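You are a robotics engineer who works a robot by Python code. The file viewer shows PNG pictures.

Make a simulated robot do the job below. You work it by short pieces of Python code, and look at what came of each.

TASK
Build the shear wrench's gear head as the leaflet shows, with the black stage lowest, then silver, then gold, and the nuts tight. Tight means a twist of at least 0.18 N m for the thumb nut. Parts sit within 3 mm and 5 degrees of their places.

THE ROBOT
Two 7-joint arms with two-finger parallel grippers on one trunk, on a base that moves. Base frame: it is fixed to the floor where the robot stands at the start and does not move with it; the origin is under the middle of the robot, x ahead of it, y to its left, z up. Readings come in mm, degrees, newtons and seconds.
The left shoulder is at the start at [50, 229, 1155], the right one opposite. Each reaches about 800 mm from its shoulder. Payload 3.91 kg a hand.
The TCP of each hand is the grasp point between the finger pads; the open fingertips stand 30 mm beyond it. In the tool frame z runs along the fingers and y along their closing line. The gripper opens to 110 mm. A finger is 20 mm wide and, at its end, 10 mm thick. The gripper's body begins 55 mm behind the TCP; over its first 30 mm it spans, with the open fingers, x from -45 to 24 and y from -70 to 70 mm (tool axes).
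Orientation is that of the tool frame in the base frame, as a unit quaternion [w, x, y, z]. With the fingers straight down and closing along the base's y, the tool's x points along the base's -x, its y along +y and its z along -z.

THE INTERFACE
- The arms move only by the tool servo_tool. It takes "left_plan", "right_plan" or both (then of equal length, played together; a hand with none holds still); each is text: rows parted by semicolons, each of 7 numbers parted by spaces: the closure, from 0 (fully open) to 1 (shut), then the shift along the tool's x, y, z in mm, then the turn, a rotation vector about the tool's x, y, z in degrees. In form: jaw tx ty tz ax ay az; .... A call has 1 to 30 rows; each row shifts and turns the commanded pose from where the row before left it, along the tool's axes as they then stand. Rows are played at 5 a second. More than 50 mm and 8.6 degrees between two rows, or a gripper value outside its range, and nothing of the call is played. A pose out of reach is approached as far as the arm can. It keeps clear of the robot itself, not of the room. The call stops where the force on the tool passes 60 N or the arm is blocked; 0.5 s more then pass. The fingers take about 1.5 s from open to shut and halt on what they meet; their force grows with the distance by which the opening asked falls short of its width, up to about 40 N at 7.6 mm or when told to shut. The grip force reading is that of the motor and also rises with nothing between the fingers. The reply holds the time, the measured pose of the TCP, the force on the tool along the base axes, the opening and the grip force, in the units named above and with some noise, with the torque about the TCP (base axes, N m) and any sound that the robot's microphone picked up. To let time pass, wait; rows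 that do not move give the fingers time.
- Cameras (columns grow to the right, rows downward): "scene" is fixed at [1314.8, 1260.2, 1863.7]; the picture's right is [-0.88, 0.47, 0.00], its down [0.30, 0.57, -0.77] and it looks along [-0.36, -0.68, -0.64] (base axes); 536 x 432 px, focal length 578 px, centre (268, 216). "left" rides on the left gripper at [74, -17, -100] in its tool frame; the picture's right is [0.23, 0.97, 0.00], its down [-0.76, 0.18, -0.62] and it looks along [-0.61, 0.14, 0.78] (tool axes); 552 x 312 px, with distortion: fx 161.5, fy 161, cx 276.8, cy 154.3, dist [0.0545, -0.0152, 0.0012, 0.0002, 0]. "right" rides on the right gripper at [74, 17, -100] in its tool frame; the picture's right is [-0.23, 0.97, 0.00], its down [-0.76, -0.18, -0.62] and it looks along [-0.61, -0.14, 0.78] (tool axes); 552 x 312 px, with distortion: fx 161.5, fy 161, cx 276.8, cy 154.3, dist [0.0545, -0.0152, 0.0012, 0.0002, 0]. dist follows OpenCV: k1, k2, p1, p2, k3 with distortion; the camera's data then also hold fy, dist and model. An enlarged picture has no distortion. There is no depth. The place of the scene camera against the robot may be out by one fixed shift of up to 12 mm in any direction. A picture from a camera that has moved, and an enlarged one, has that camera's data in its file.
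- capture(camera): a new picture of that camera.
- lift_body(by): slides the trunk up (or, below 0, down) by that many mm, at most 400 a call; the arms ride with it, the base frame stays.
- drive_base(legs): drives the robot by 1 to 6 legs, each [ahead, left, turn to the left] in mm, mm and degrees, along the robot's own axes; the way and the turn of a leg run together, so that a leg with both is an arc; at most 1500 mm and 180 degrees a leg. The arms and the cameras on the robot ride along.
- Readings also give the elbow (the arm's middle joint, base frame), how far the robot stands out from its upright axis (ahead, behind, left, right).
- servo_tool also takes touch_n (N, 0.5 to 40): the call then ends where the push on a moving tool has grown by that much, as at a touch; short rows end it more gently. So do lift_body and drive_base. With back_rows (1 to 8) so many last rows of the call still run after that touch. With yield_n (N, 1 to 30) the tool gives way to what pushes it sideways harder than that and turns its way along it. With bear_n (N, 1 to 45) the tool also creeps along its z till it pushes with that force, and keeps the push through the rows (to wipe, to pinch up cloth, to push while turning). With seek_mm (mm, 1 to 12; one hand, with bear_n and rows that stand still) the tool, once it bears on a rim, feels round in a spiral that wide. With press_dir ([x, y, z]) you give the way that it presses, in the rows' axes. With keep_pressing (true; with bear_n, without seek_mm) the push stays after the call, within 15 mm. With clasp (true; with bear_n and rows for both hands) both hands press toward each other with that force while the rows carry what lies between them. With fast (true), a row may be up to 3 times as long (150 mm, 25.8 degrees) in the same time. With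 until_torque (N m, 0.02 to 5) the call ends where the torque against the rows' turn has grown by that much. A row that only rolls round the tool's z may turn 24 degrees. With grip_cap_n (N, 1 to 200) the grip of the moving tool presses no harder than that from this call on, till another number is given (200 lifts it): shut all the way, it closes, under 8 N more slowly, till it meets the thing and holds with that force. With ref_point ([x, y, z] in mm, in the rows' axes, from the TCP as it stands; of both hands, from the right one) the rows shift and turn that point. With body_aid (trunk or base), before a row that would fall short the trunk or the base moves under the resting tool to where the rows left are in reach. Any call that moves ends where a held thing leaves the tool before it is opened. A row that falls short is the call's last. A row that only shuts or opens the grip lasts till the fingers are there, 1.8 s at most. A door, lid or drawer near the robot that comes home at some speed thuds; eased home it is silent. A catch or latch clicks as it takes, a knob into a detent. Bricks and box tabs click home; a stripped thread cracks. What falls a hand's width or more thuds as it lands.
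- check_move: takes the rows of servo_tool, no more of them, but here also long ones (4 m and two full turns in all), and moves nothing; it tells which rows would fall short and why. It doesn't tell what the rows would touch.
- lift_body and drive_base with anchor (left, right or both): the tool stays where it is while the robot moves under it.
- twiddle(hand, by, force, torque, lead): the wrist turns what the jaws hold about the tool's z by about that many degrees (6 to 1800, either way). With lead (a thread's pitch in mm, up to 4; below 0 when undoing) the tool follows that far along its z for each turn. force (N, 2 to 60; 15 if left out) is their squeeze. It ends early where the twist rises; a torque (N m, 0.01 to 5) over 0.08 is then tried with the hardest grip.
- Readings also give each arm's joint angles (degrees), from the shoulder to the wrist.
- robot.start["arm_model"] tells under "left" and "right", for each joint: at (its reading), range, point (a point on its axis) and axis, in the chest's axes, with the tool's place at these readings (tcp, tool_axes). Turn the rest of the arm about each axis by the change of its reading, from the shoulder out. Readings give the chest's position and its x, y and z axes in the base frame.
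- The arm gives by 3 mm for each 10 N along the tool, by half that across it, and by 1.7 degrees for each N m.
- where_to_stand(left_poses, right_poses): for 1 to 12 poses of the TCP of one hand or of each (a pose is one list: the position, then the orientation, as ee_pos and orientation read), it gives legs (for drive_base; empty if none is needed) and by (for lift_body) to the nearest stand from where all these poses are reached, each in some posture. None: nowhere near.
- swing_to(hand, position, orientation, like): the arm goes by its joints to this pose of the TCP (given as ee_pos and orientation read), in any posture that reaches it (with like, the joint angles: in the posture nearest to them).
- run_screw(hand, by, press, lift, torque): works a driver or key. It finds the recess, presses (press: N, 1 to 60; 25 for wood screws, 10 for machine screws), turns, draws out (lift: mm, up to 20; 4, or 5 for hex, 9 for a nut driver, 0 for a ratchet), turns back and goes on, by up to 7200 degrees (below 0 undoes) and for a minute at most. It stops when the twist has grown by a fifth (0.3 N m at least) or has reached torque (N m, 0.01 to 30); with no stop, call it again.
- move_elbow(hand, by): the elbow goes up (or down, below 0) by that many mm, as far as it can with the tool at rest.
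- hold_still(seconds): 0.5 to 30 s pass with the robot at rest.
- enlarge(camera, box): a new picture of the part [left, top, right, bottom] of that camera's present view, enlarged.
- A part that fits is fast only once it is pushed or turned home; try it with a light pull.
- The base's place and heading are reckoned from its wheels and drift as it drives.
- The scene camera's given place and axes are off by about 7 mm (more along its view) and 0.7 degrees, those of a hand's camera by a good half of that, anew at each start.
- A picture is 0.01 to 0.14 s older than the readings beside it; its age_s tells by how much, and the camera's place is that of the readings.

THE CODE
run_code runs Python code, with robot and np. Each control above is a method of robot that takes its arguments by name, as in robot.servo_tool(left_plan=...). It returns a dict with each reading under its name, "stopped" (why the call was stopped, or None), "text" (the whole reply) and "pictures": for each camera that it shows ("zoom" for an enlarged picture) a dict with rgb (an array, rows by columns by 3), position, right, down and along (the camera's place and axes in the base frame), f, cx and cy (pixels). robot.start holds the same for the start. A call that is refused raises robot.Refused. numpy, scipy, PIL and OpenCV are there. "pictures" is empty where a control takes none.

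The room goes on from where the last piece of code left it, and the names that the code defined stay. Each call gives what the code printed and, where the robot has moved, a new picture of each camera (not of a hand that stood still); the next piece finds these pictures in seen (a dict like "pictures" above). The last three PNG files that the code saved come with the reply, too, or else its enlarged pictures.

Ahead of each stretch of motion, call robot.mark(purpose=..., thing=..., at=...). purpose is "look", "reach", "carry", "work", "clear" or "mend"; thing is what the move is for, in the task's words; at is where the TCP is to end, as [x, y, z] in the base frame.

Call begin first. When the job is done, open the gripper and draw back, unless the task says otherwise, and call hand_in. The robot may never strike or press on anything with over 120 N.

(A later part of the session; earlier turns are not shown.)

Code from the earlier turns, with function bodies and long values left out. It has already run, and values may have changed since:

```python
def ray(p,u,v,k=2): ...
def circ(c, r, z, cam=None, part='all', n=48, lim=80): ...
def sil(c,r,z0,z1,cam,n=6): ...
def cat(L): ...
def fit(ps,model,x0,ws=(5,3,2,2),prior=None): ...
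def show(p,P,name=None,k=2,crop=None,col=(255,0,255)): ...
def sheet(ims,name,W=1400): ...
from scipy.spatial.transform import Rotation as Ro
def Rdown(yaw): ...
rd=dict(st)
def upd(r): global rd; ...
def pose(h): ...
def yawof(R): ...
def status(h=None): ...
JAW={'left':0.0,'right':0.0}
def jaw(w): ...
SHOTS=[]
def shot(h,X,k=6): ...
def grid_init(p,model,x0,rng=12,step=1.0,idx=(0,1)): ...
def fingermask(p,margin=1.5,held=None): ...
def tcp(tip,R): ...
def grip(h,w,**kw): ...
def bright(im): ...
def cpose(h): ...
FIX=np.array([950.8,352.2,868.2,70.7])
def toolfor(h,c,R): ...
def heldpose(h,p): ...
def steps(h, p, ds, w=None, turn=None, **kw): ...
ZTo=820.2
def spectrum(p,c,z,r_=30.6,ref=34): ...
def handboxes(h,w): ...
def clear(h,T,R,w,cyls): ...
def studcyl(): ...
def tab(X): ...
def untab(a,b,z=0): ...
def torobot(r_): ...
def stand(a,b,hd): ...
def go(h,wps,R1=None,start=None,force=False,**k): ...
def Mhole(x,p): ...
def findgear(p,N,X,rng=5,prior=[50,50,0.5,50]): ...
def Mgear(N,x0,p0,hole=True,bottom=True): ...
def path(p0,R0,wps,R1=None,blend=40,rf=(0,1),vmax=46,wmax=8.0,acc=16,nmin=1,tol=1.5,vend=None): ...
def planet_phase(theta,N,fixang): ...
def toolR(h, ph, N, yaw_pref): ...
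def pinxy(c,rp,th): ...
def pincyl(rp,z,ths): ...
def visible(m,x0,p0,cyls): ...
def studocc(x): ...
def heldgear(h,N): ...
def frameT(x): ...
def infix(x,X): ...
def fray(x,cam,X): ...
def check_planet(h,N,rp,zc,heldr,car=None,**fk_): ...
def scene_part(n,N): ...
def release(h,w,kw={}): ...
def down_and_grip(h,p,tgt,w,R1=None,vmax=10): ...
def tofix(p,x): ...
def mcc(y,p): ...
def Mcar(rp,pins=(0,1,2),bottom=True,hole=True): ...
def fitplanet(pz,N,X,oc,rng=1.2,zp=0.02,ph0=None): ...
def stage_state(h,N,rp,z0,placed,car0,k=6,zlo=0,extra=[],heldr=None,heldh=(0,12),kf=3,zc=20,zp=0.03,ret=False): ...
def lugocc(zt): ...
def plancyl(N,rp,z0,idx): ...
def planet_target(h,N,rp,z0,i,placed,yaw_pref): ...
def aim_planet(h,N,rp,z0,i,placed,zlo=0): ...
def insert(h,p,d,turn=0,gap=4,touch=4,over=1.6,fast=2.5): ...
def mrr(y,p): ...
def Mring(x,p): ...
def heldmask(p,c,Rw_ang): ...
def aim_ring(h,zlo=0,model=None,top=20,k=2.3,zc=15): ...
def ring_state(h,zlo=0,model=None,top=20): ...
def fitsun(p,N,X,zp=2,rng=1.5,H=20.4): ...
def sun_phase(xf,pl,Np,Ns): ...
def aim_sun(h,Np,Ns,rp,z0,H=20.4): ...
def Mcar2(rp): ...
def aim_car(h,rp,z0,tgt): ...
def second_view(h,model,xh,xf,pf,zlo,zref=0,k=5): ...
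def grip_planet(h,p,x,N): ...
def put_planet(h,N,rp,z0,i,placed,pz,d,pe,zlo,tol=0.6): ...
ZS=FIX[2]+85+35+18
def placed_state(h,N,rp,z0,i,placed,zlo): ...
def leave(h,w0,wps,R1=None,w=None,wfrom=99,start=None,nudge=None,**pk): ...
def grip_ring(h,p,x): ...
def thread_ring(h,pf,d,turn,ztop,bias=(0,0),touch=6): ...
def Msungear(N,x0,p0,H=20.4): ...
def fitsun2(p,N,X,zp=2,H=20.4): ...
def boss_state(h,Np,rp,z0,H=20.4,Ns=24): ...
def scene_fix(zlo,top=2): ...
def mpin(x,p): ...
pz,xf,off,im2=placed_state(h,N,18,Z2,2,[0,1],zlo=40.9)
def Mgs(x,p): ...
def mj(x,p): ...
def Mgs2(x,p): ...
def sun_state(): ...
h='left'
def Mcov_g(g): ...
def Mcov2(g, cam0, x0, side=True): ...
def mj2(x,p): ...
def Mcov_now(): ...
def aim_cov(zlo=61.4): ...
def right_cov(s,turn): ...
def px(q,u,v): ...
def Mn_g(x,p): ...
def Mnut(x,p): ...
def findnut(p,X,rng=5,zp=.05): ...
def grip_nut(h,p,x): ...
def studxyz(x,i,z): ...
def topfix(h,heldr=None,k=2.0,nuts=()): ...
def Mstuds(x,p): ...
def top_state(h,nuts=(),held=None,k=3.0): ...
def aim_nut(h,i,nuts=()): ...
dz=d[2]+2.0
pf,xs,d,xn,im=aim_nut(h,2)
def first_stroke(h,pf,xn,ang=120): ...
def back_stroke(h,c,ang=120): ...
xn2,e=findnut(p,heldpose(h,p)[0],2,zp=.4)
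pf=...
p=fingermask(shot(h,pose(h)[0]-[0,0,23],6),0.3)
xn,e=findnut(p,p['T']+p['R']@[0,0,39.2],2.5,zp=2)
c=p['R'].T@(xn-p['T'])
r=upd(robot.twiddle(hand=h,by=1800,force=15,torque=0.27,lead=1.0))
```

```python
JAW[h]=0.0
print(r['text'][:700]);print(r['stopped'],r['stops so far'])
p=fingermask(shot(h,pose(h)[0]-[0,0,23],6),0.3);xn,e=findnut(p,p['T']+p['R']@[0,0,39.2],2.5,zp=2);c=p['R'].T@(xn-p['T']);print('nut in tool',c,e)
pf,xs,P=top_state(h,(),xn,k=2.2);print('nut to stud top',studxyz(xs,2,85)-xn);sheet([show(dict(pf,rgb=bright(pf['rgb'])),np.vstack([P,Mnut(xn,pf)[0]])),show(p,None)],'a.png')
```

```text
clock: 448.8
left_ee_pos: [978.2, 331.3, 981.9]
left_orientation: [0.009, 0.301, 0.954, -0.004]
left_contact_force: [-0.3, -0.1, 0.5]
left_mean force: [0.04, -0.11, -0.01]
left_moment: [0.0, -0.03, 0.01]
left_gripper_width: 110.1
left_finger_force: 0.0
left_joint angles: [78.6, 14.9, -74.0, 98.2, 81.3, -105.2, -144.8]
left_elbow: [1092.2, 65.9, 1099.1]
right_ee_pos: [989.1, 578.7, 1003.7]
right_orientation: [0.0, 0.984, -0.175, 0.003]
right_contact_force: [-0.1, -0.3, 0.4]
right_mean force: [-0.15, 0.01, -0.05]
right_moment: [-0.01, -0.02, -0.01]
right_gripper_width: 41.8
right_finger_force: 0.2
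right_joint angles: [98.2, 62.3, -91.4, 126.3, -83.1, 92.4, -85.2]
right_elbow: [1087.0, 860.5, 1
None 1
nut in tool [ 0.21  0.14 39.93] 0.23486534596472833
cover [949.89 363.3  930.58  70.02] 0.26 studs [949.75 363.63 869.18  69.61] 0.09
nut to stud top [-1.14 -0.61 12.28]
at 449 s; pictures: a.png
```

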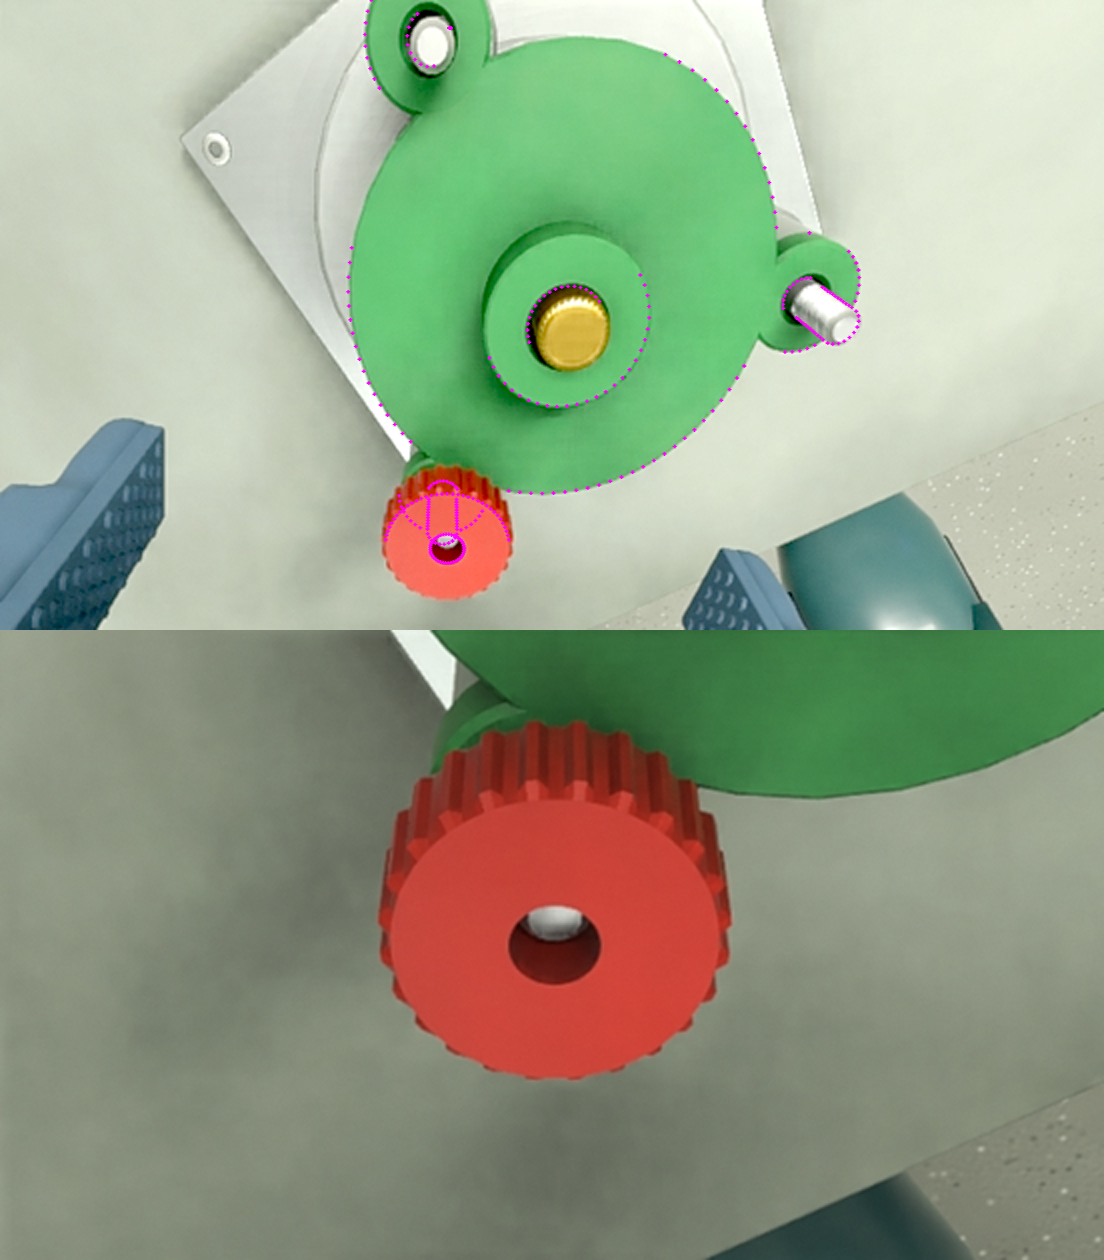

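```python
def rollback(h,ang,wg,shift=(0,0,0),tilt=(0,0),wo=31.5):
    jo=jaw(wo);rr=['%.4f 0 0 0 0 0 0'%jo];left=ang
    if np.any(shift) or np.any(tilt): rr.append('%.4f %.2f %.2f %.2f %.2f %.2f -7'%(jo,*shift,*tilt));left-=7
    n=int(np.ceil(left/23.8));rr+=['%.4f 0 0 0 0 0 %.2f'%(jo,-left/n)]*n+['%.4f 0 0 0 0 0 0'%jaw(wg)]
    t=robot.check_move(**{h+'_plan':'; '.join(rr)})['text']
    if 'every row is in reach' not in t: raise RuntimeError(t)
    JAW[h]=jaw(wg);return upd(robot.servo_tool(**{h+'_plan':'; '.join(rr)}))
def stroke(h,ang,tq=0.1,step=23.0):
    n=int(np.ceil(ang/step));rr=['%.4f 0 0 %.3f 0 0 %.2f'%(JAW[h],ang/360/n,ang/n)]*n
    t=robot.check_move(**{h+'_plan':'; '.join(rr)})['text']
    if 'every row is in reach' not in t: raise RuntimeError(t)
    return upd(robot.servo_tool(**{h+'_plan':'; '.join(rr)},until_torque=tq))
def nut_now(h,i,nuts=(),z0=39.5,k=2.4):
    p=fingermask(shot(h,pose(h)[0]-[0,0,23],6),0.3);xn,e=findnut(p,p['T']+p['R']@[0,0,z0],2.5,zp=2);c=p['R'].T@(xn-p['T'])
    pf,xs,P=top_state(h,nuts,xn,k=k);d=studxyz(xs,i,85)-xn;print('nut in tool',c,'%.2f'%e,'nut base at %.2f'%(85-d[2]),'off',d[:2])
    return c,85-d[2],show(dict(pf,rgb=bright(pf['rgb'])),np.vstack([P,Mnut(xn,pf)[0]]))
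T,R=cpose(h);tl=np.degrees(Ro.from_matrix(R.T@Rdown(yawof(R))).as_rotvec());print(tl,rd["left joints allow a turn about the tool's z of"])
print(robot.check_move(left_plan='; '.join(['0.7 0 0 0 0 0 -22.5']*12))['text'][:300])
```

```text
[-0.12  1.13 -0.  ] [250.0, -90.0]
every row is in reach
at 449 s; pictures: scene
```

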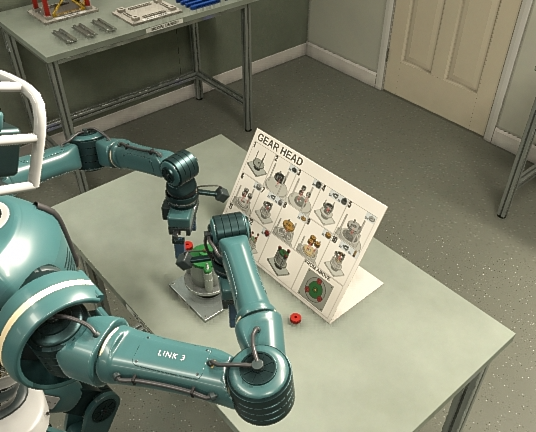

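```python
r=rollback(h,270,22,shift=(-0.4,0.1,0.8),tilt=(tl[0],tl[1]));status(h)
c,zb,im1=nut_now(h,2)
assert not r['stopped'] and np.hypot(*c[:2])<1.2
r=stroke(h,270);status(h)
c,zb,im2=nut_now(h,2);sheet([im1,im2],'a.png')
```

```text
left [978.  331.3 981. ] yaw -124.56 tilt [-0.01  0.26] F [-0.2, 1.1, 0.2] M [-0.03, -0.01, 0.04] w 24.5 11.0 q [  83   17  -79   99   85 -100  126]
t 453.6 base [1384.2, 413.7, -169.7] chest [1384.6, 416.6, 1153.8] stopped None
cover [949.18 362.99 930.74  70.19] 0.27 studs [950.03 363.17 869.34  69.51] 0.20
nut in tool [-1.43  0.09 39.38] 0.23 nut base at 72.71 off [-0.2  -0.93]
Traceback (most recent call last):
  File "code170", line 3, in <module>
    assert not r['stopped'] and np.hypot(*c[:2])<1.2
           ^^^^^^^^^^^^^^^^^^^^^^^^^^^^^^^^^^^^^^^^^
AssertionError
at 454 s; pictures: scene, left, 733_zoom.png, 734_zoom.png
```

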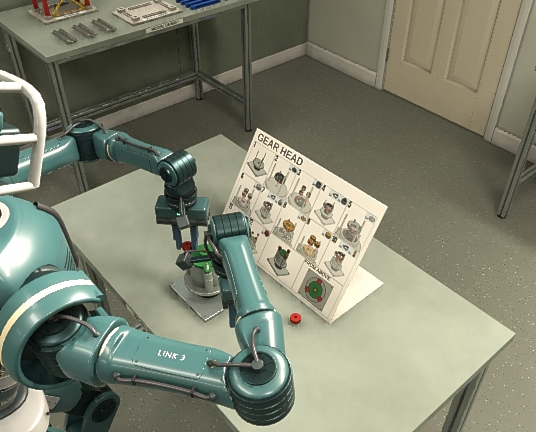

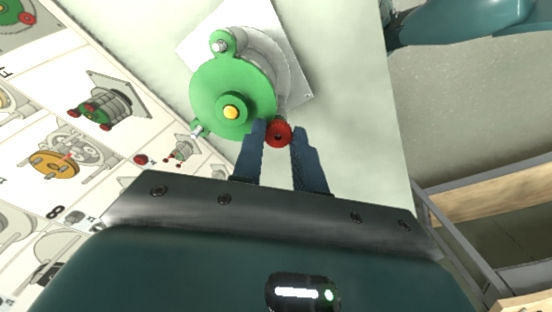

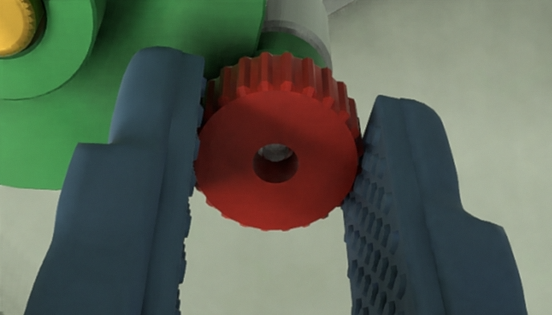

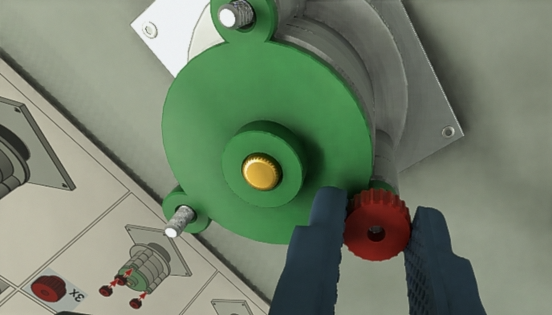

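```python
def stroke(h,ang,c,tq=0.1,step=18.0):
    n=int(np.ceil(ang/step));rr=['%.4f 0 0 %.3f 0 0 %.2f'%(JAW[h],ang/360/n,ang/n)]*n
    t=robot.check_move(**{h+'_plan':'; '.join(rr)})['text']
    if 'every row is in reach' not in t: raise RuntimeError(t)
    kw=dict(fast=True) if step>8.5 else {}
    return upd(robot.servo_tool(**{h+'_plan':'; '.join(rr)},until_torque=tq,ref_point=[float(c[0]),float(c[1]),0],**kw))
r=stroke(h,270,[-1.1,0.05]);status(h)
c,zb,im2=nut_now(h,2);sheet([im2],'a.png')
```

```text
left [976.  331.3 979.7] yaw -35.17 tilt [0.03 0.11] F [0.5, 2.7, 2.3] M [0.12, -0.03, 0.03] w 24.1 9.2 q [  88   17  -84   99   89  -96 -144]
t 457.0 base [1384.2, 413.7, -169.7] chest [1383.7, 415.1, 1147.8] stopped None
cover [949.67 363.8  929.84  69.51] 0.24 studs [949.51 364.33 868.44  68.8 ] 0.28
nut in tool [-1.52  0.1  38.9 ] 0.25 nut base at 72.33 off [-1.18 -0.53]
at 457 s; pictures: scene, left, a.png
```

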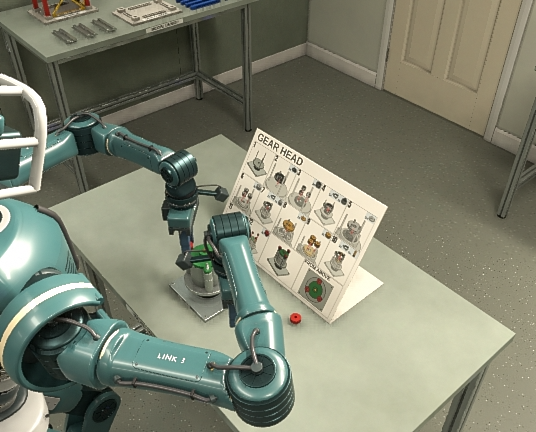

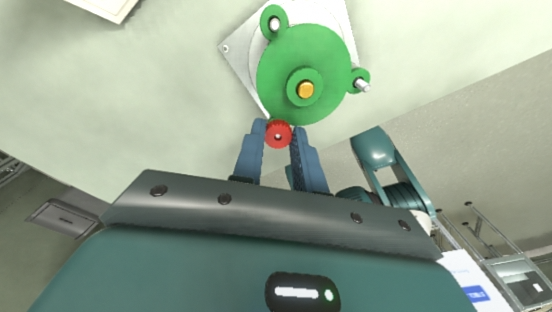

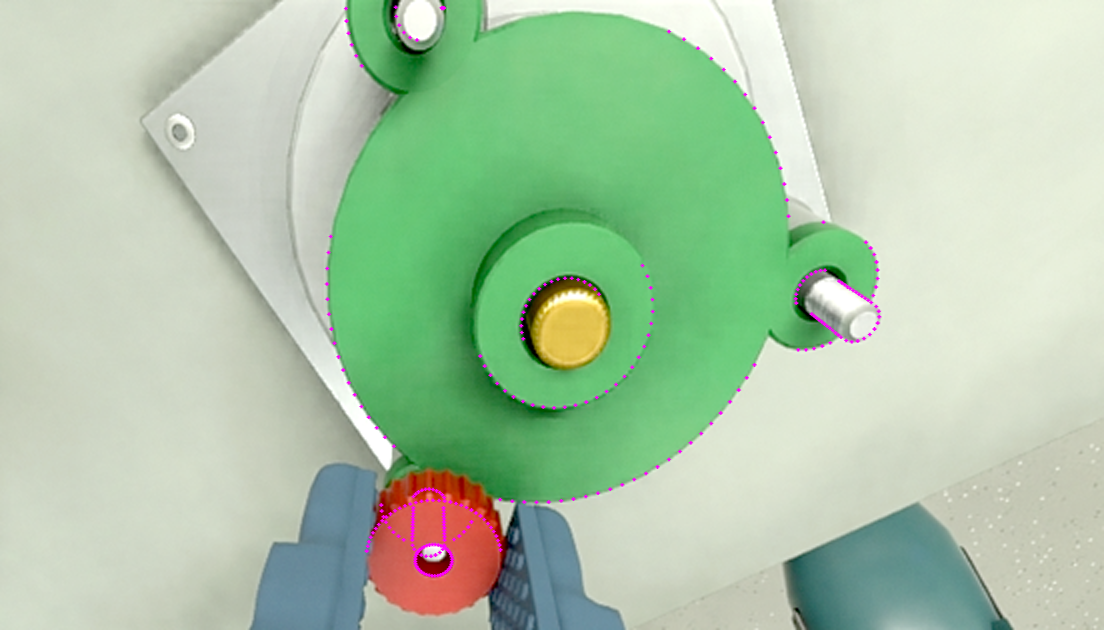

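```python
def nut_c(h,z0=39.2):
    p=fingermask(shot(h,pose(h)[0]-[0,0,23],6),0.3);xn,e=findnut(p,p['T']+p['R']@[0,0,z0],2.5,zp=2);return p['R'].T@(xn-p['T'])
def run_down(h,i,nuts,c,ang,nmax=5,first_back=True):
    for k in range(nmax):
        if first_back or k:
            sh=np.array([c[0]+.2,c[1]-.1,c[2]-39.0]);sh=np.clip(sh,-1.6,1.6) if np.linalg.norm(sh)>.6 else np.zeros(3)
            r=rollback(h,ang,22,shift=sh)
            if r['stopped']: print(r['stopped']);return r,c,None
            c=nut_c(h);print('regrip',c,'w',rd[h+'_gripper_width'],rd[h+'_contact_force'])
            if np.hypot(*c[:2])>2.2: return r,c,None
        r=stroke(h,ang,[c[0]+.2,c[1]-.1]);status(h)
        c,zb,im=nut_now(h,i,nuts)
        if r['stopped']: break
    return r,c,im
r,c,im=run_down(h,2,(),c,270,nmax=4)
if im is not None: sheet([im],'a.png')
```

```text
regrip [ 0.47  0.1  38.97] w 24.0 [-2.1, 0.4, 0.4]
left [978.3 330.9 978.3] yaw -35.02 tilt [-0.18  0.18] F [-2.3, 0.8, 1.6] M [0.04, 0.09, 0.02] w 23.8 6.3 q [  87   17  -83  100   88  -96 -144]
t 464.4 base [1384.2, 413.7, -169.7] chest [1383.9, 415.4, 1147.7] stopped None
cover [949.75 364.53 930.02  69.64] 0.22 studs [949.74 364.95 868.62  69.19] 0.16
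nut in tool [-0.03  0.01 38.15] 0.24 nut base at 71.53 off [-0.79 -0.47]
regrip [-0.63  0.1  38.54] w 23.6 [-2.8, 2.1, 1.0]
left [978.8 330.9 977.2] yaw -35.02 tilt [-0.04  0.25] F [-1.3, 4.5, -0.2] M [0.07, 0.0, 0.04] w 23.6 8.0 q [  87   17  -84   99   88  -96 -144]
t 471.8 base [1384.2, 413.7, -169.7] chest [1383.8, 415.6, 1147.5] stopped None
cover [951.35 363.31 930.6   69.51] 0.23 studs [951.62 363.63 869.2   69.4 ] 0.25
nut in tool [-0.67  0.03 38.05] 0.21 nut base at 70.81 off [-0.35 -0.43]
regrip [ 0.29  0.14 38.65] w 23.6 [-3.1, 1.9, 0.6]
left [977.8 330.9 977.6] yaw -154.12 tilt [-0.3   0.28] F [1.4, 0.1, 0.8] M [0.0, -0.03, -0.01] w 23.6 7.9 q [ 84  17 -81  99  86 -98  97]
t 476.9 base [1384.2, 413.6, -169.7] chest [1384.2, 415.3, 1152.1] stopped stopped in row 4 (left hand): the torque grew by the amount asked; the commanded pose is now the measured one
cover [948.78 363.83 930.34  69.96] 0.27 studs [948.21 363.73 868.94  69.15] 0.29
nut in tool [ 0.18  0.14 38.38] 0.21 nut base at 70.34 off [-1.76 -1.37]
at 477 s; pictures: scene, left, a.png
```

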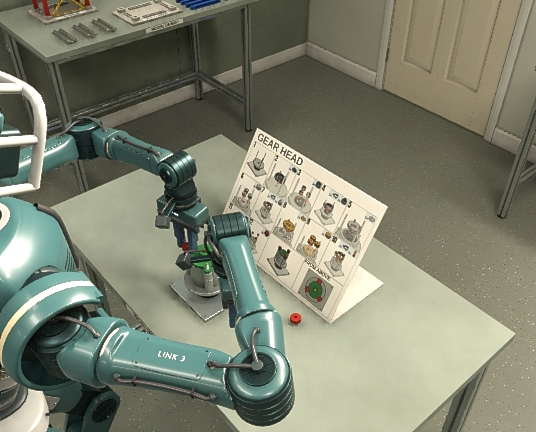

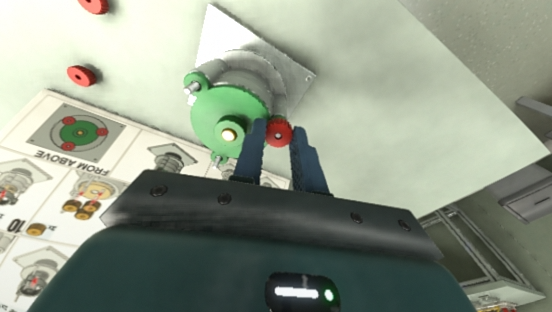

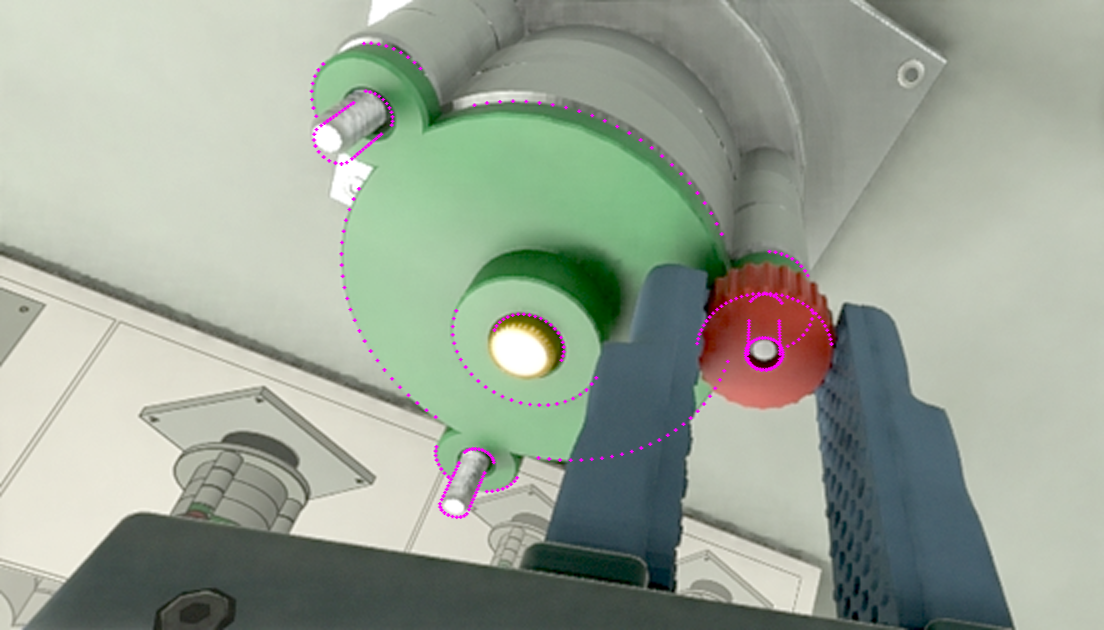

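```python
r=grip(h,15.5);status(h);y0=yawof(pose(h)[1]);pA=fingermask(shot(h,pose(h)[0]-[0,0,23],6),0.3)
r=stroke(h,45,[c[0]+.2,c[1]-.1],tq=0.25,step=1.5);status(h);print('turned',y0-yawof(pose(h)[1]))
c,zb,im=nut_now(h,2);pB=fingermask(shot(h,pose(h)[0]-[0,0,23],6),0.3);sheet([pA['rgb'],pB['rgb'],im],'a.png')
```

```text
left [977.8 330.9 977.6] yaw -154.12 tilt [-0.3   0.28] F [0.7, -0.4, -0.5] M [-0.02, 0.02, -0.04] w 23.3 38.2 q [ 84  17 -81  99  86 -98  97]
t 477.4 base [1384.2, 413.7, -169.7] chest [1384.1, 415.3, 1152.1] stopped None
left [977.5 330.3 978.5] yaw -176.91 tilt [-0.12  0.34] F [0.2, 0.0, 0.3] M [-0.09, -0.12, -0.09] w 23.3 37.3 q [ 84  17 -81  99  86 -98  74]
t 484.4 base [1384.2, 413.7, -169.7] chest [1384.0, 415.2, 1152.1] stopped stopped in row 17 (left hand): the torque grew by the amount asked; the commanded pose is now the measured one
turned 22.7845755331615
cover [948.97 363.77 930.94  70.06] 0.21 studs [948.94 363.65 869.54  70.06] 0.32
nut in tool [ 0.1   0.11 38.62] 0.13 nut base at 70.06 off [-0.77 -0.97]
at 484 s; pictures: scene, left, a.png
```

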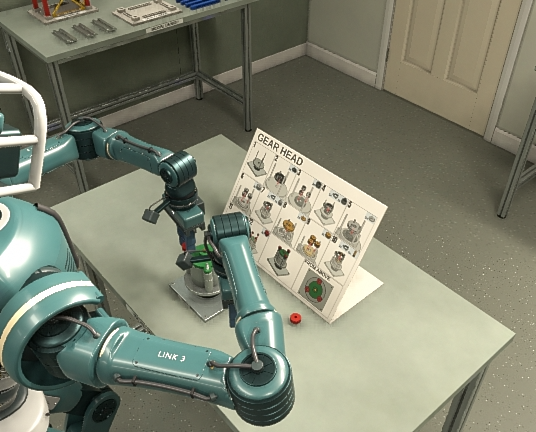

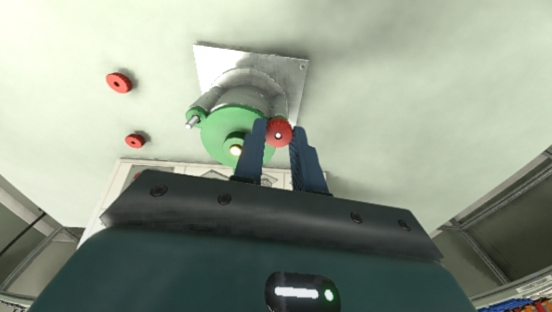

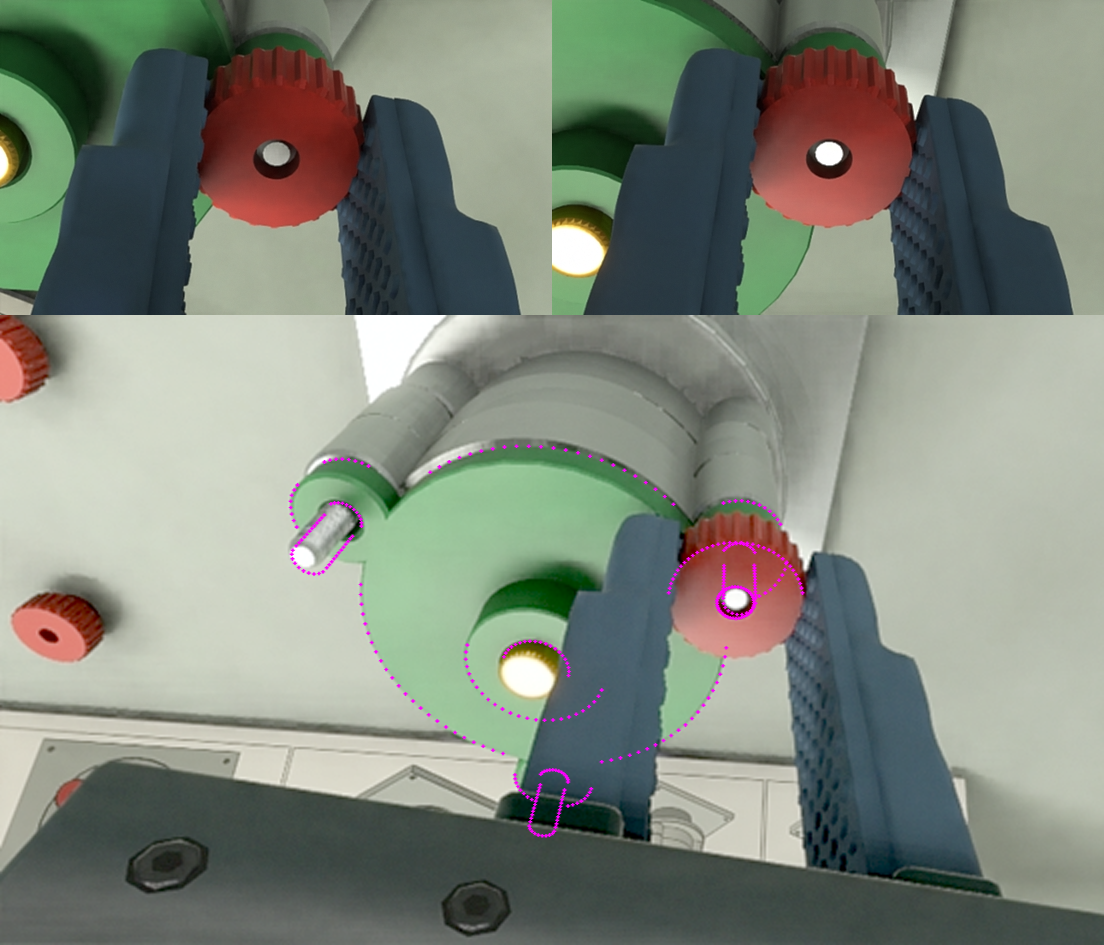

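```python
def mz(h,n=8):
    v=[]
    for _ in range(n):
        q=robot.capture(camera=h)
        if h+'_moment' in q: v.append(q[h+'_moment'][2])
    return v
print('before',mz(h,4))
y0=yawof(pose(h)[1])
r=upd(robot.servo_tool(left_plan='; '.join(['%.4f 0 0 0 0 0 1.5'%JAW[h]]*4),ref_point=[float(c[0]+.2),float(c[1]-.1),0],until_torque=0.42));status(h);print('turned',y0-yawof(pose(h)[1]))
print('after',mz(h))
pC=fingermask(shot(h,pose(h)[0]-[0,0,23],6),0.3);sheet([pB['rgb'],pC['rgb']],'a.png')
```

```text
before []
left [977.5 330.4 978.5] yaw 178.40 tilt [0.   0.34] F [0.1, 0.3, 0.6] M [0.11, 0.01, 0.24] w 23.3 37.8 q [ 84  17 -81  99  86 -98  69]
t 485.6 base [1384.2, 413.7, -169.7] chest [1384.1, 415.3, 1152.1] stopped None
turned -355.30229851458535
after []
at 486 s; pictures: scene, left, a.png
```

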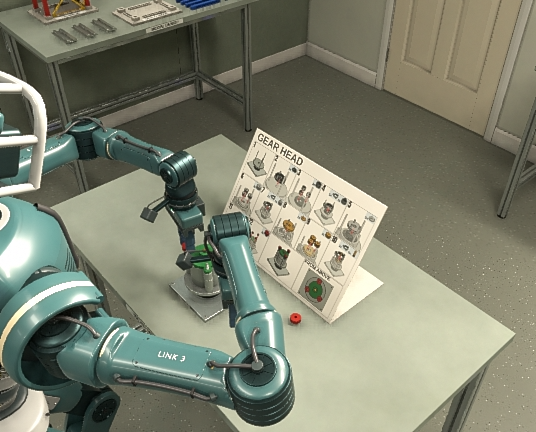

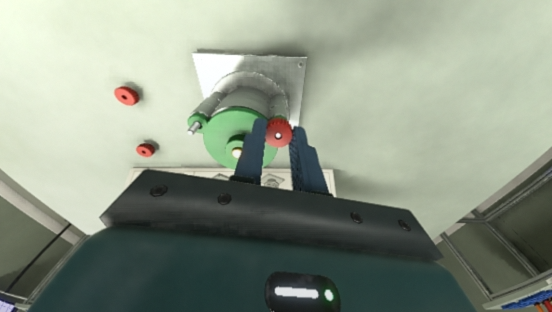

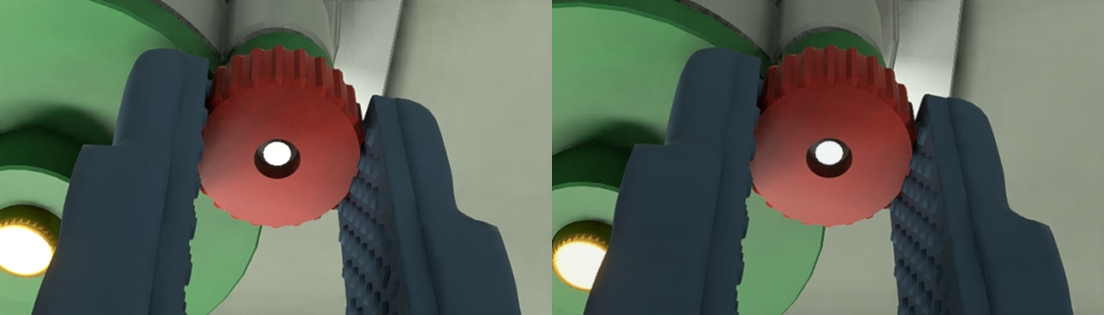

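```python
y0=yawof(pose(h)[1])
r=upd(robot.servo_tool(left_plan='; '.join(['%.4f 0 0 0 0 0 1.75'%JAW[h]]*4),ref_point=[float(c[0]+.2),float(c[1]-.1),0],until_torque=0.2));status(h);print('turned',(y0-yawof(pose(h)[1]))%360)
pD=fingermask(shot(h,pose(h)[0]-[0,0,23],6),0.3);sheet([pC['rgb'],pD['rgb']],'a.png')
```

```text
left [977.4 330.4 978.5] yaw 171.40 tilt [0.03 0.34] F [1.9, 2.7, -0.2] M [-0.01, 0.03, 0.32] w 23.3 37.5 q [ 84  17 -81  99  86 -98  62]
t 486.7 base [1384.2, 413.7, -169.7] chest [1384.2, 415.5, 1152.1] stopped None
turned 6.999782488633031
at 487 s; pictures: scene, left, a.png
```

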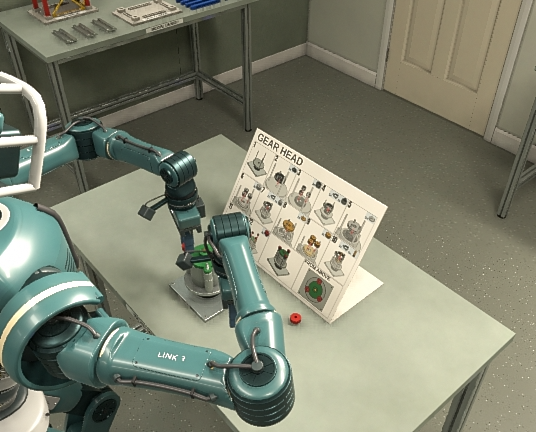

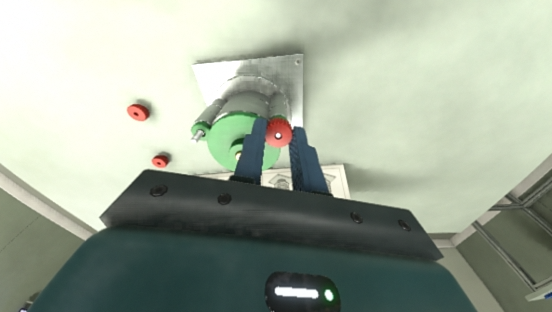

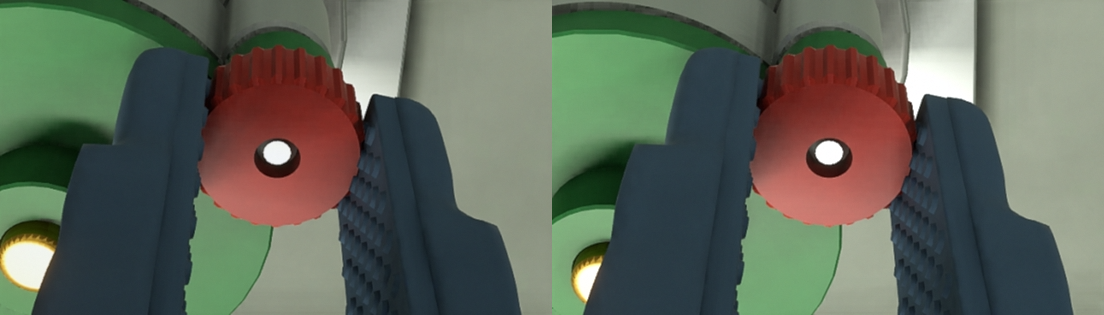

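```python
T,R=cpose(h);W=untab(-35,225,1015)
robot.mark(purpose='clear',thing='thumb nut',at=[float(v) for v in W])
r=leave(h,31.5,[np.r_[T[:2],ZS+10],W],Rdown(172),w=60,start=(T,R),rf=(.35,1),blend=16);status(h)
h='right';x,e=findnut(fingermask(shot(h,np.array([922.6,546.4,832]),10),1),np.array([922.6,546.4,820.]),4);print(x,e)
Rg=Rdown(178);tg=tcp(x[:3]+[0,0,8.5],Rg)
robot.mark(purpose='reach',thing='thumb nut',at=[float(v) for v in tg])
r=go(h,[tg+[0,0,70],tg+[0,0,25]],Rg,w=42,blend=30);status(h)
p=fingermask(shot(h,x[:3]+[0,0,12],6),0.5);x,e=findnut(p,x[:3],5,zp=1);print(x,e,p['R'].T@(x[:3]-p['T']))
ims=[show(p,Mnut(x,p)[0],k=1)]
if e<.4 and abs(x[2]-ZTo)<2.5: p,im=grip_nut(h,p,x);ims.append(im)
ims.append(show(shot('left',FIX[:3]+[0,0,65],5.5),None));sheet(ims,'a.png')
```

```text
left [1020.2  146.8 1013.5] yaw 171.28 tilt [-0.22  0.13] F [0.7, -0.9, 0.2] M [0.0, -0.01, -0.02] w 60.1 0.1 q [  86   50  -74  115   93 -102   46]
t 489.3 base [1384.2, 413.7, -169.7] chest [1383.3, 413.9, 1148.5] stopped None
[922.79 546.46 820.  ] 0.006859343007306085
right [921.8 548.  881.6] yaw 178.05 tilt [-0.11  0.  ] F [0.3, 0.4, 0.2] M [0.02, -0.06, 0.0] w 41.8 0.0 q [  85   51  -99  109  -97   79 -109]
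t 491.1 base [1384.2, 413.7, -169.7] chest [1383.8, 415.3, 1152.2] stopped None
[922.22 547.35 820.04] 0.0069375022179989695 [ 0.49  0.23 62.3 ]
right [921.9 545.5 858. ] yaw 178.05 tilt [0.   0.11] F [0.3, 0.7, 0.3] M [0.02, 0.0, 0.01] w 25.2 25.2 q [  83   50 -100  107  -99   77 -108]
t 492.6 base [1384.2, 413.7, -169.7] chest [1383.8, 415.2, 1152.2] stopped None
in hand [-0.21 -0.32 39.37] 0.03
at 493 s; pictures: scene, right, left, a.png
```

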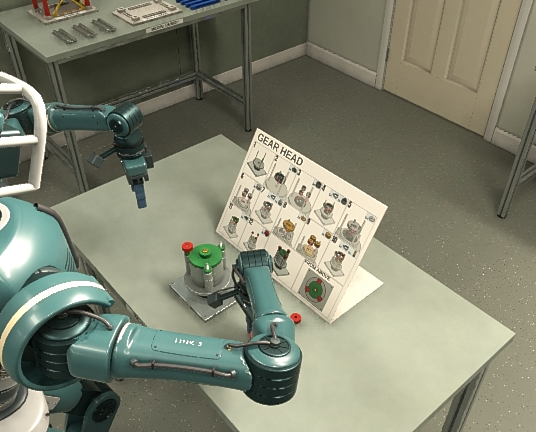

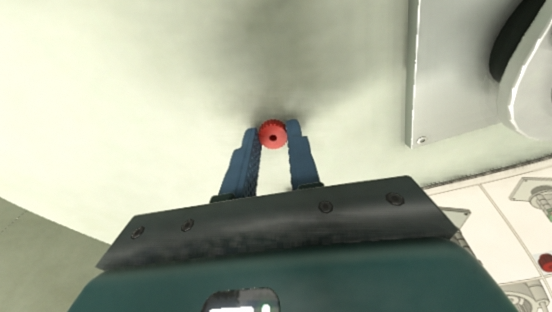

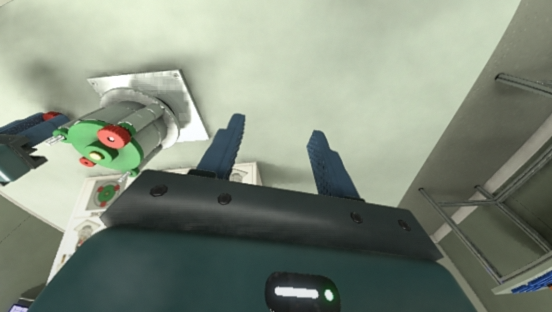

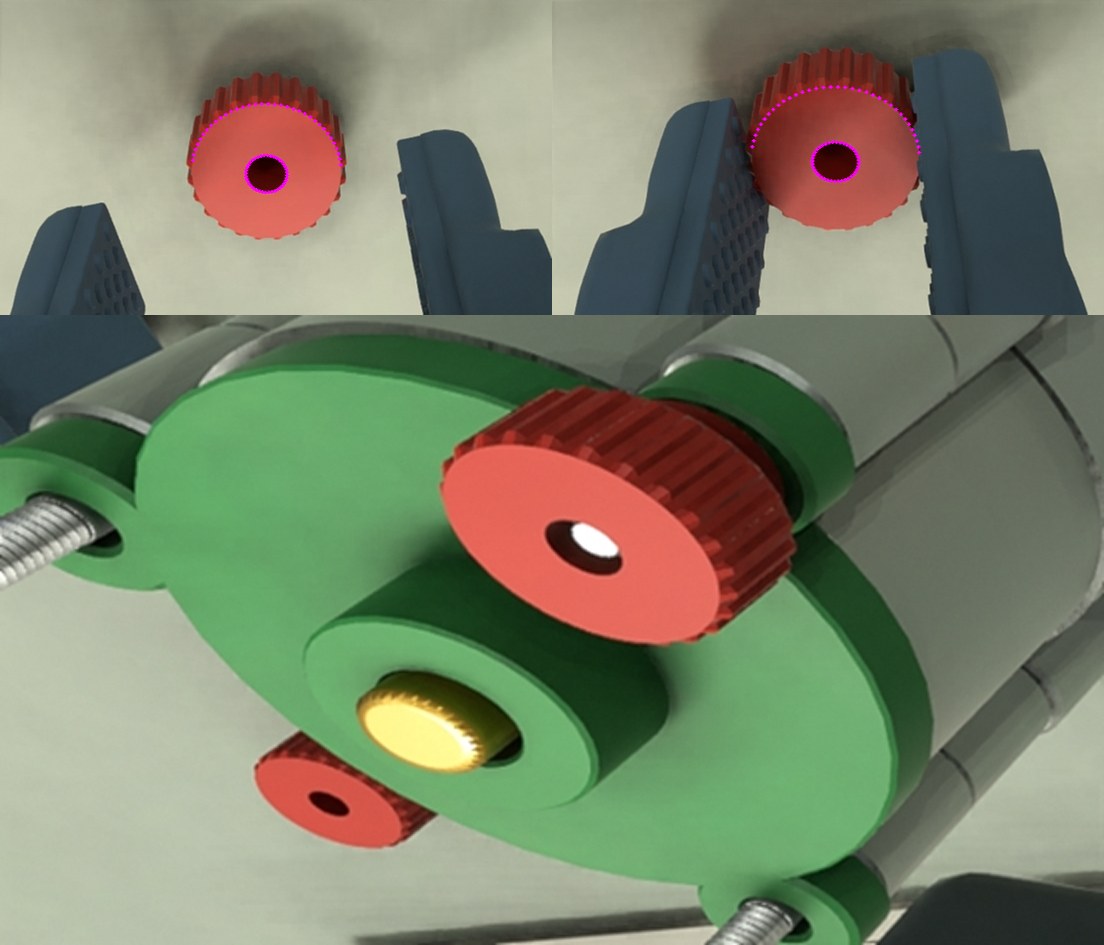

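```python
Rp=Rdown(212);fin=toolfor(h,studxyz(FIX,0,85),Rp);hov=fin+[0,0,6.5];print(fin)
robot.mark(purpose='carry',thing='thumb nut',at=[float(v) for v in fin-[0,0,9.5]])
T=p['T']
r=go(h,[np.r_[T[:2],hov[2]+16],hov+[0,0,16],hov],Rp,start=(T,p['R']),blend=[50,14],rf=(.1,.8));status(h)
pf,xs,d,xn,im=aim_nut(h,0,(2,));sheet([im],'a.png');print(rd["right joints allow a turn about the tool's z of"])
```

```text
[965.23 405.41 993.67]
right [966.4 406.1 998.2] yaw -148.09 tilt [-0.14  0.08] F [1.5, -0.1, -0.3] M [0.02, -0.04, 0.0] w 25.1 28.0 q [  96   28  -91  106  -84   90 -123]
t 495.4 base [1384.2, 413.7, -169.7] chest [1384.2, 415.9, 1155.1] stopped None
in hand [-0.17 -0.25 39.31] 0.01
cover [948.45 362.83 929.66  70.38] 0.21 studs [948.45 362.83 868.26  70.38] nan
nut to stud top [-2.16 -1.48 -6.96]
[300.0, -40.0]
at 495 s; pictures: scene, right, a.png
```

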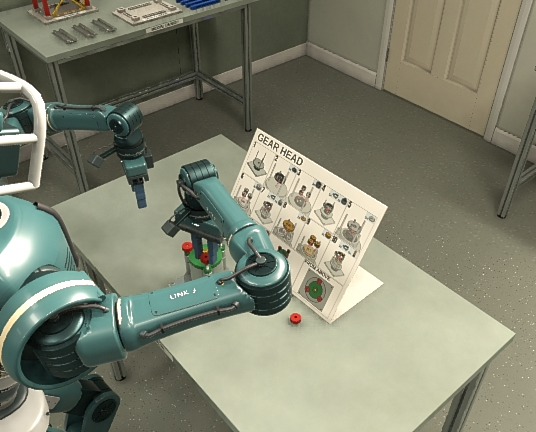

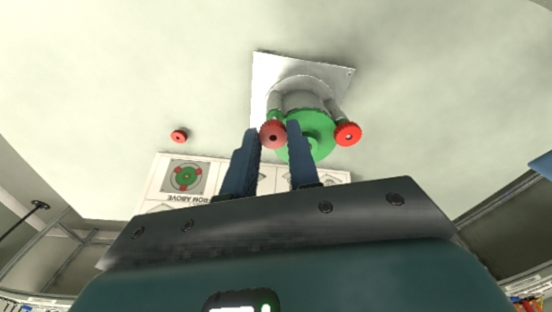

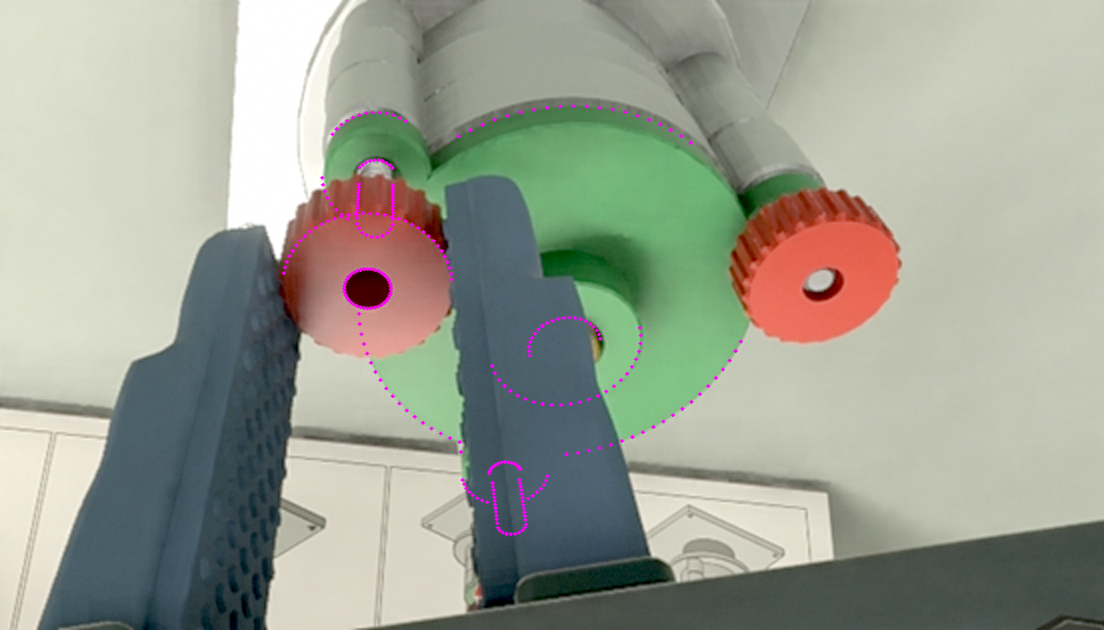

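```python
def left_check(i,zb,nuts):
    pl,xl,P=top_state('left',nuts,None,k=4)
    S=studxyz(xl,i,0);q=shot('left',S+[0,0,84],7);cam=q['position']
    zt=min(82,zb-8)
    mS=lambda x,p:sil(x,2.95,x[2]+72,x[2]+zt,cam,n=14)
    xS,e1=fit(q,mS,S,ws=(5,3,2),prior=[1,1,.001])
    mN=lambda x,p:cat([circ(x,8,x[2]+.3,cam,'near',n=40,lim=70),circ(x,3.32,x[2]+16,n=30),circ(x,12.03,x[2]+16,cam,'near',n=60,lim=50)])
    mN2=lambda x,p:cat([circ(x,3.32,x[2]+16,n=30),circ(x,12.03,x[2]+16,cam,'near',n=60,lim=50)])
    X=np.r_[S[:2],S[2]+zb];xN,e2=fit(q,mN2,grid_init(q,mN2,X,4,.25),ws=(4,3,2),prior=[50,50,.001])
    v=cam[:2]-S[:2];v/=np.linalg.norm(v);n=np.array([-v[1],v[0]]);o=(xS-xN)[:2]
    print('left: nut to stud',o,'across',n,'%.2f'%(o@n),'along %.2f'%(o@v),'stud fit shift',(xS-S)[:2],'%.2f %.2f'%(e1,e2))
    return o,n,show(dict(q,rgb=bright(q['rgb'])),np.vstack([mS(xS,q)[0],mN2(xN,q)[0]]))
o,n,im2=left_check(0,85-d[2],(2,));print('right says across %.2f'%(d[:2]@n));sheet([im2],'a.png')
```

```text
cover [948.81 363.51 931.58  69.84] 0.27 studs [948.56 364.12 870.18  69.87] 0.41
left: nut to stud [3.53 2.36] across [0.89 0.46] 4.23 along -0.46 stud fit shift [0.09 0.04] 0.25 0.53
right says across -2.60
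at 495 s; pictures: a.png
```

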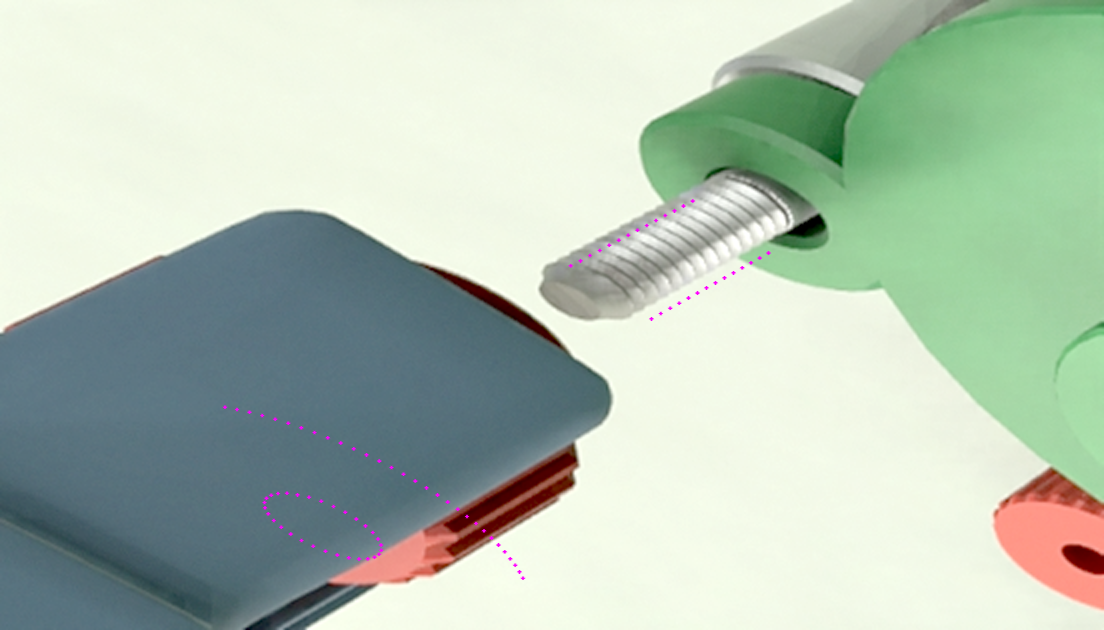

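```python
q=SHOTS[-1];cam=q['position']
def az(u,v): dd=ray(q,u,v)[1];return np.arctan2(dd[1],dd[0])
D=np.linalg.norm(studxyz(FIX,0,0)[:2]-cam[:2])
s1=np.mean([az(570,254),az(700,183)]);s2=np.mean([az(660,297),az(780,233)]);n1_=np.mean([az(30,315),az(140,265)]);n2_=np.mean([az(560,500),az(470,550)])
print('stud width %.2f nut width %.2f'%((s1-s2)*D,(n1_-n2_)*D));a=(s1+s2)/2;nn=np.array([-np.sin(a),np.cos(a)]);off=((s1+s2)/2-(n1_+n2_)/2)*D
print('nut to stud along',nn,'%.2f'%off,'right says %.2f'%(d[:2]@nn))
# right camera: the stud's foot, across its view
qq=shot(h,studxyz(xs,0,72),12);S=studxyz(xs,0,0)
P=np.vstack([sil(S,2.95,S[2]+70,S[2]+76,qq['position'],n=8)[0],circ(S,2.95,S[2]+69.5,qq['position'],'near',n=20)[0]]);sheet([show(dict(qq,rgb=bright(qq['rgb'])),P)],'a.png')
```

```text
stud width -5.75 nut width -25.78
nut to stud along [-0.89 -0.46] 1.60 right says 2.60
at 495 s; pictures: a.png
```

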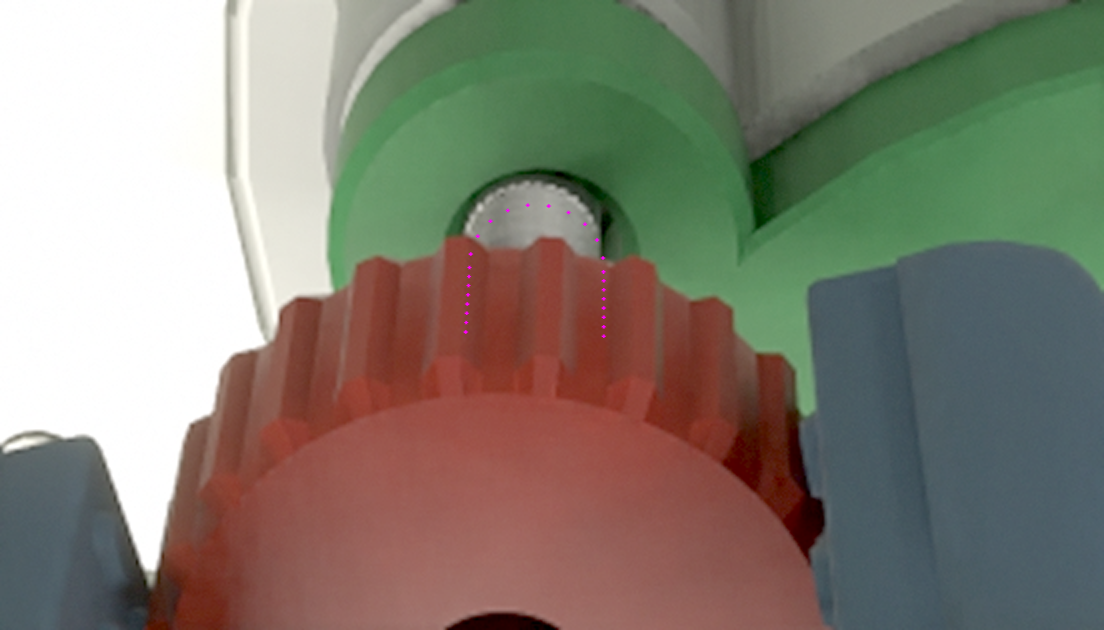

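```python
bias=np.array([0.77,0.66,0]);d=d+bias;dz=d[2]+2.5
r=steps(h,pf,[[d[0]*.5,d[1]*.5,dz*.4],[d[0]*.5,d[1]*.5,dz*.4],[0,0,dz*.2]])
pf,xs,d,xn,im=aim_nut(h,0,(2,));d=d+bias;print(d)
ql=shot('left',studxyz(FIX,0,86),7);sheet([im,show(dict(ql,rgb=bright(ql['rgb'])),None)],'a.png')
```

```text
in hand [-0.16 -0.25 39.31] 0.01
cover [948.23 362.92 930.88  70.1 ] 0.23 studs [948.23 362.92 869.48  70.1 ] nan
nut to stud top [-0.15 -0.43 -2.47]
[ 0.62  0.23 -2.47]
at 496 s; pictures: scene, right, a.png
```

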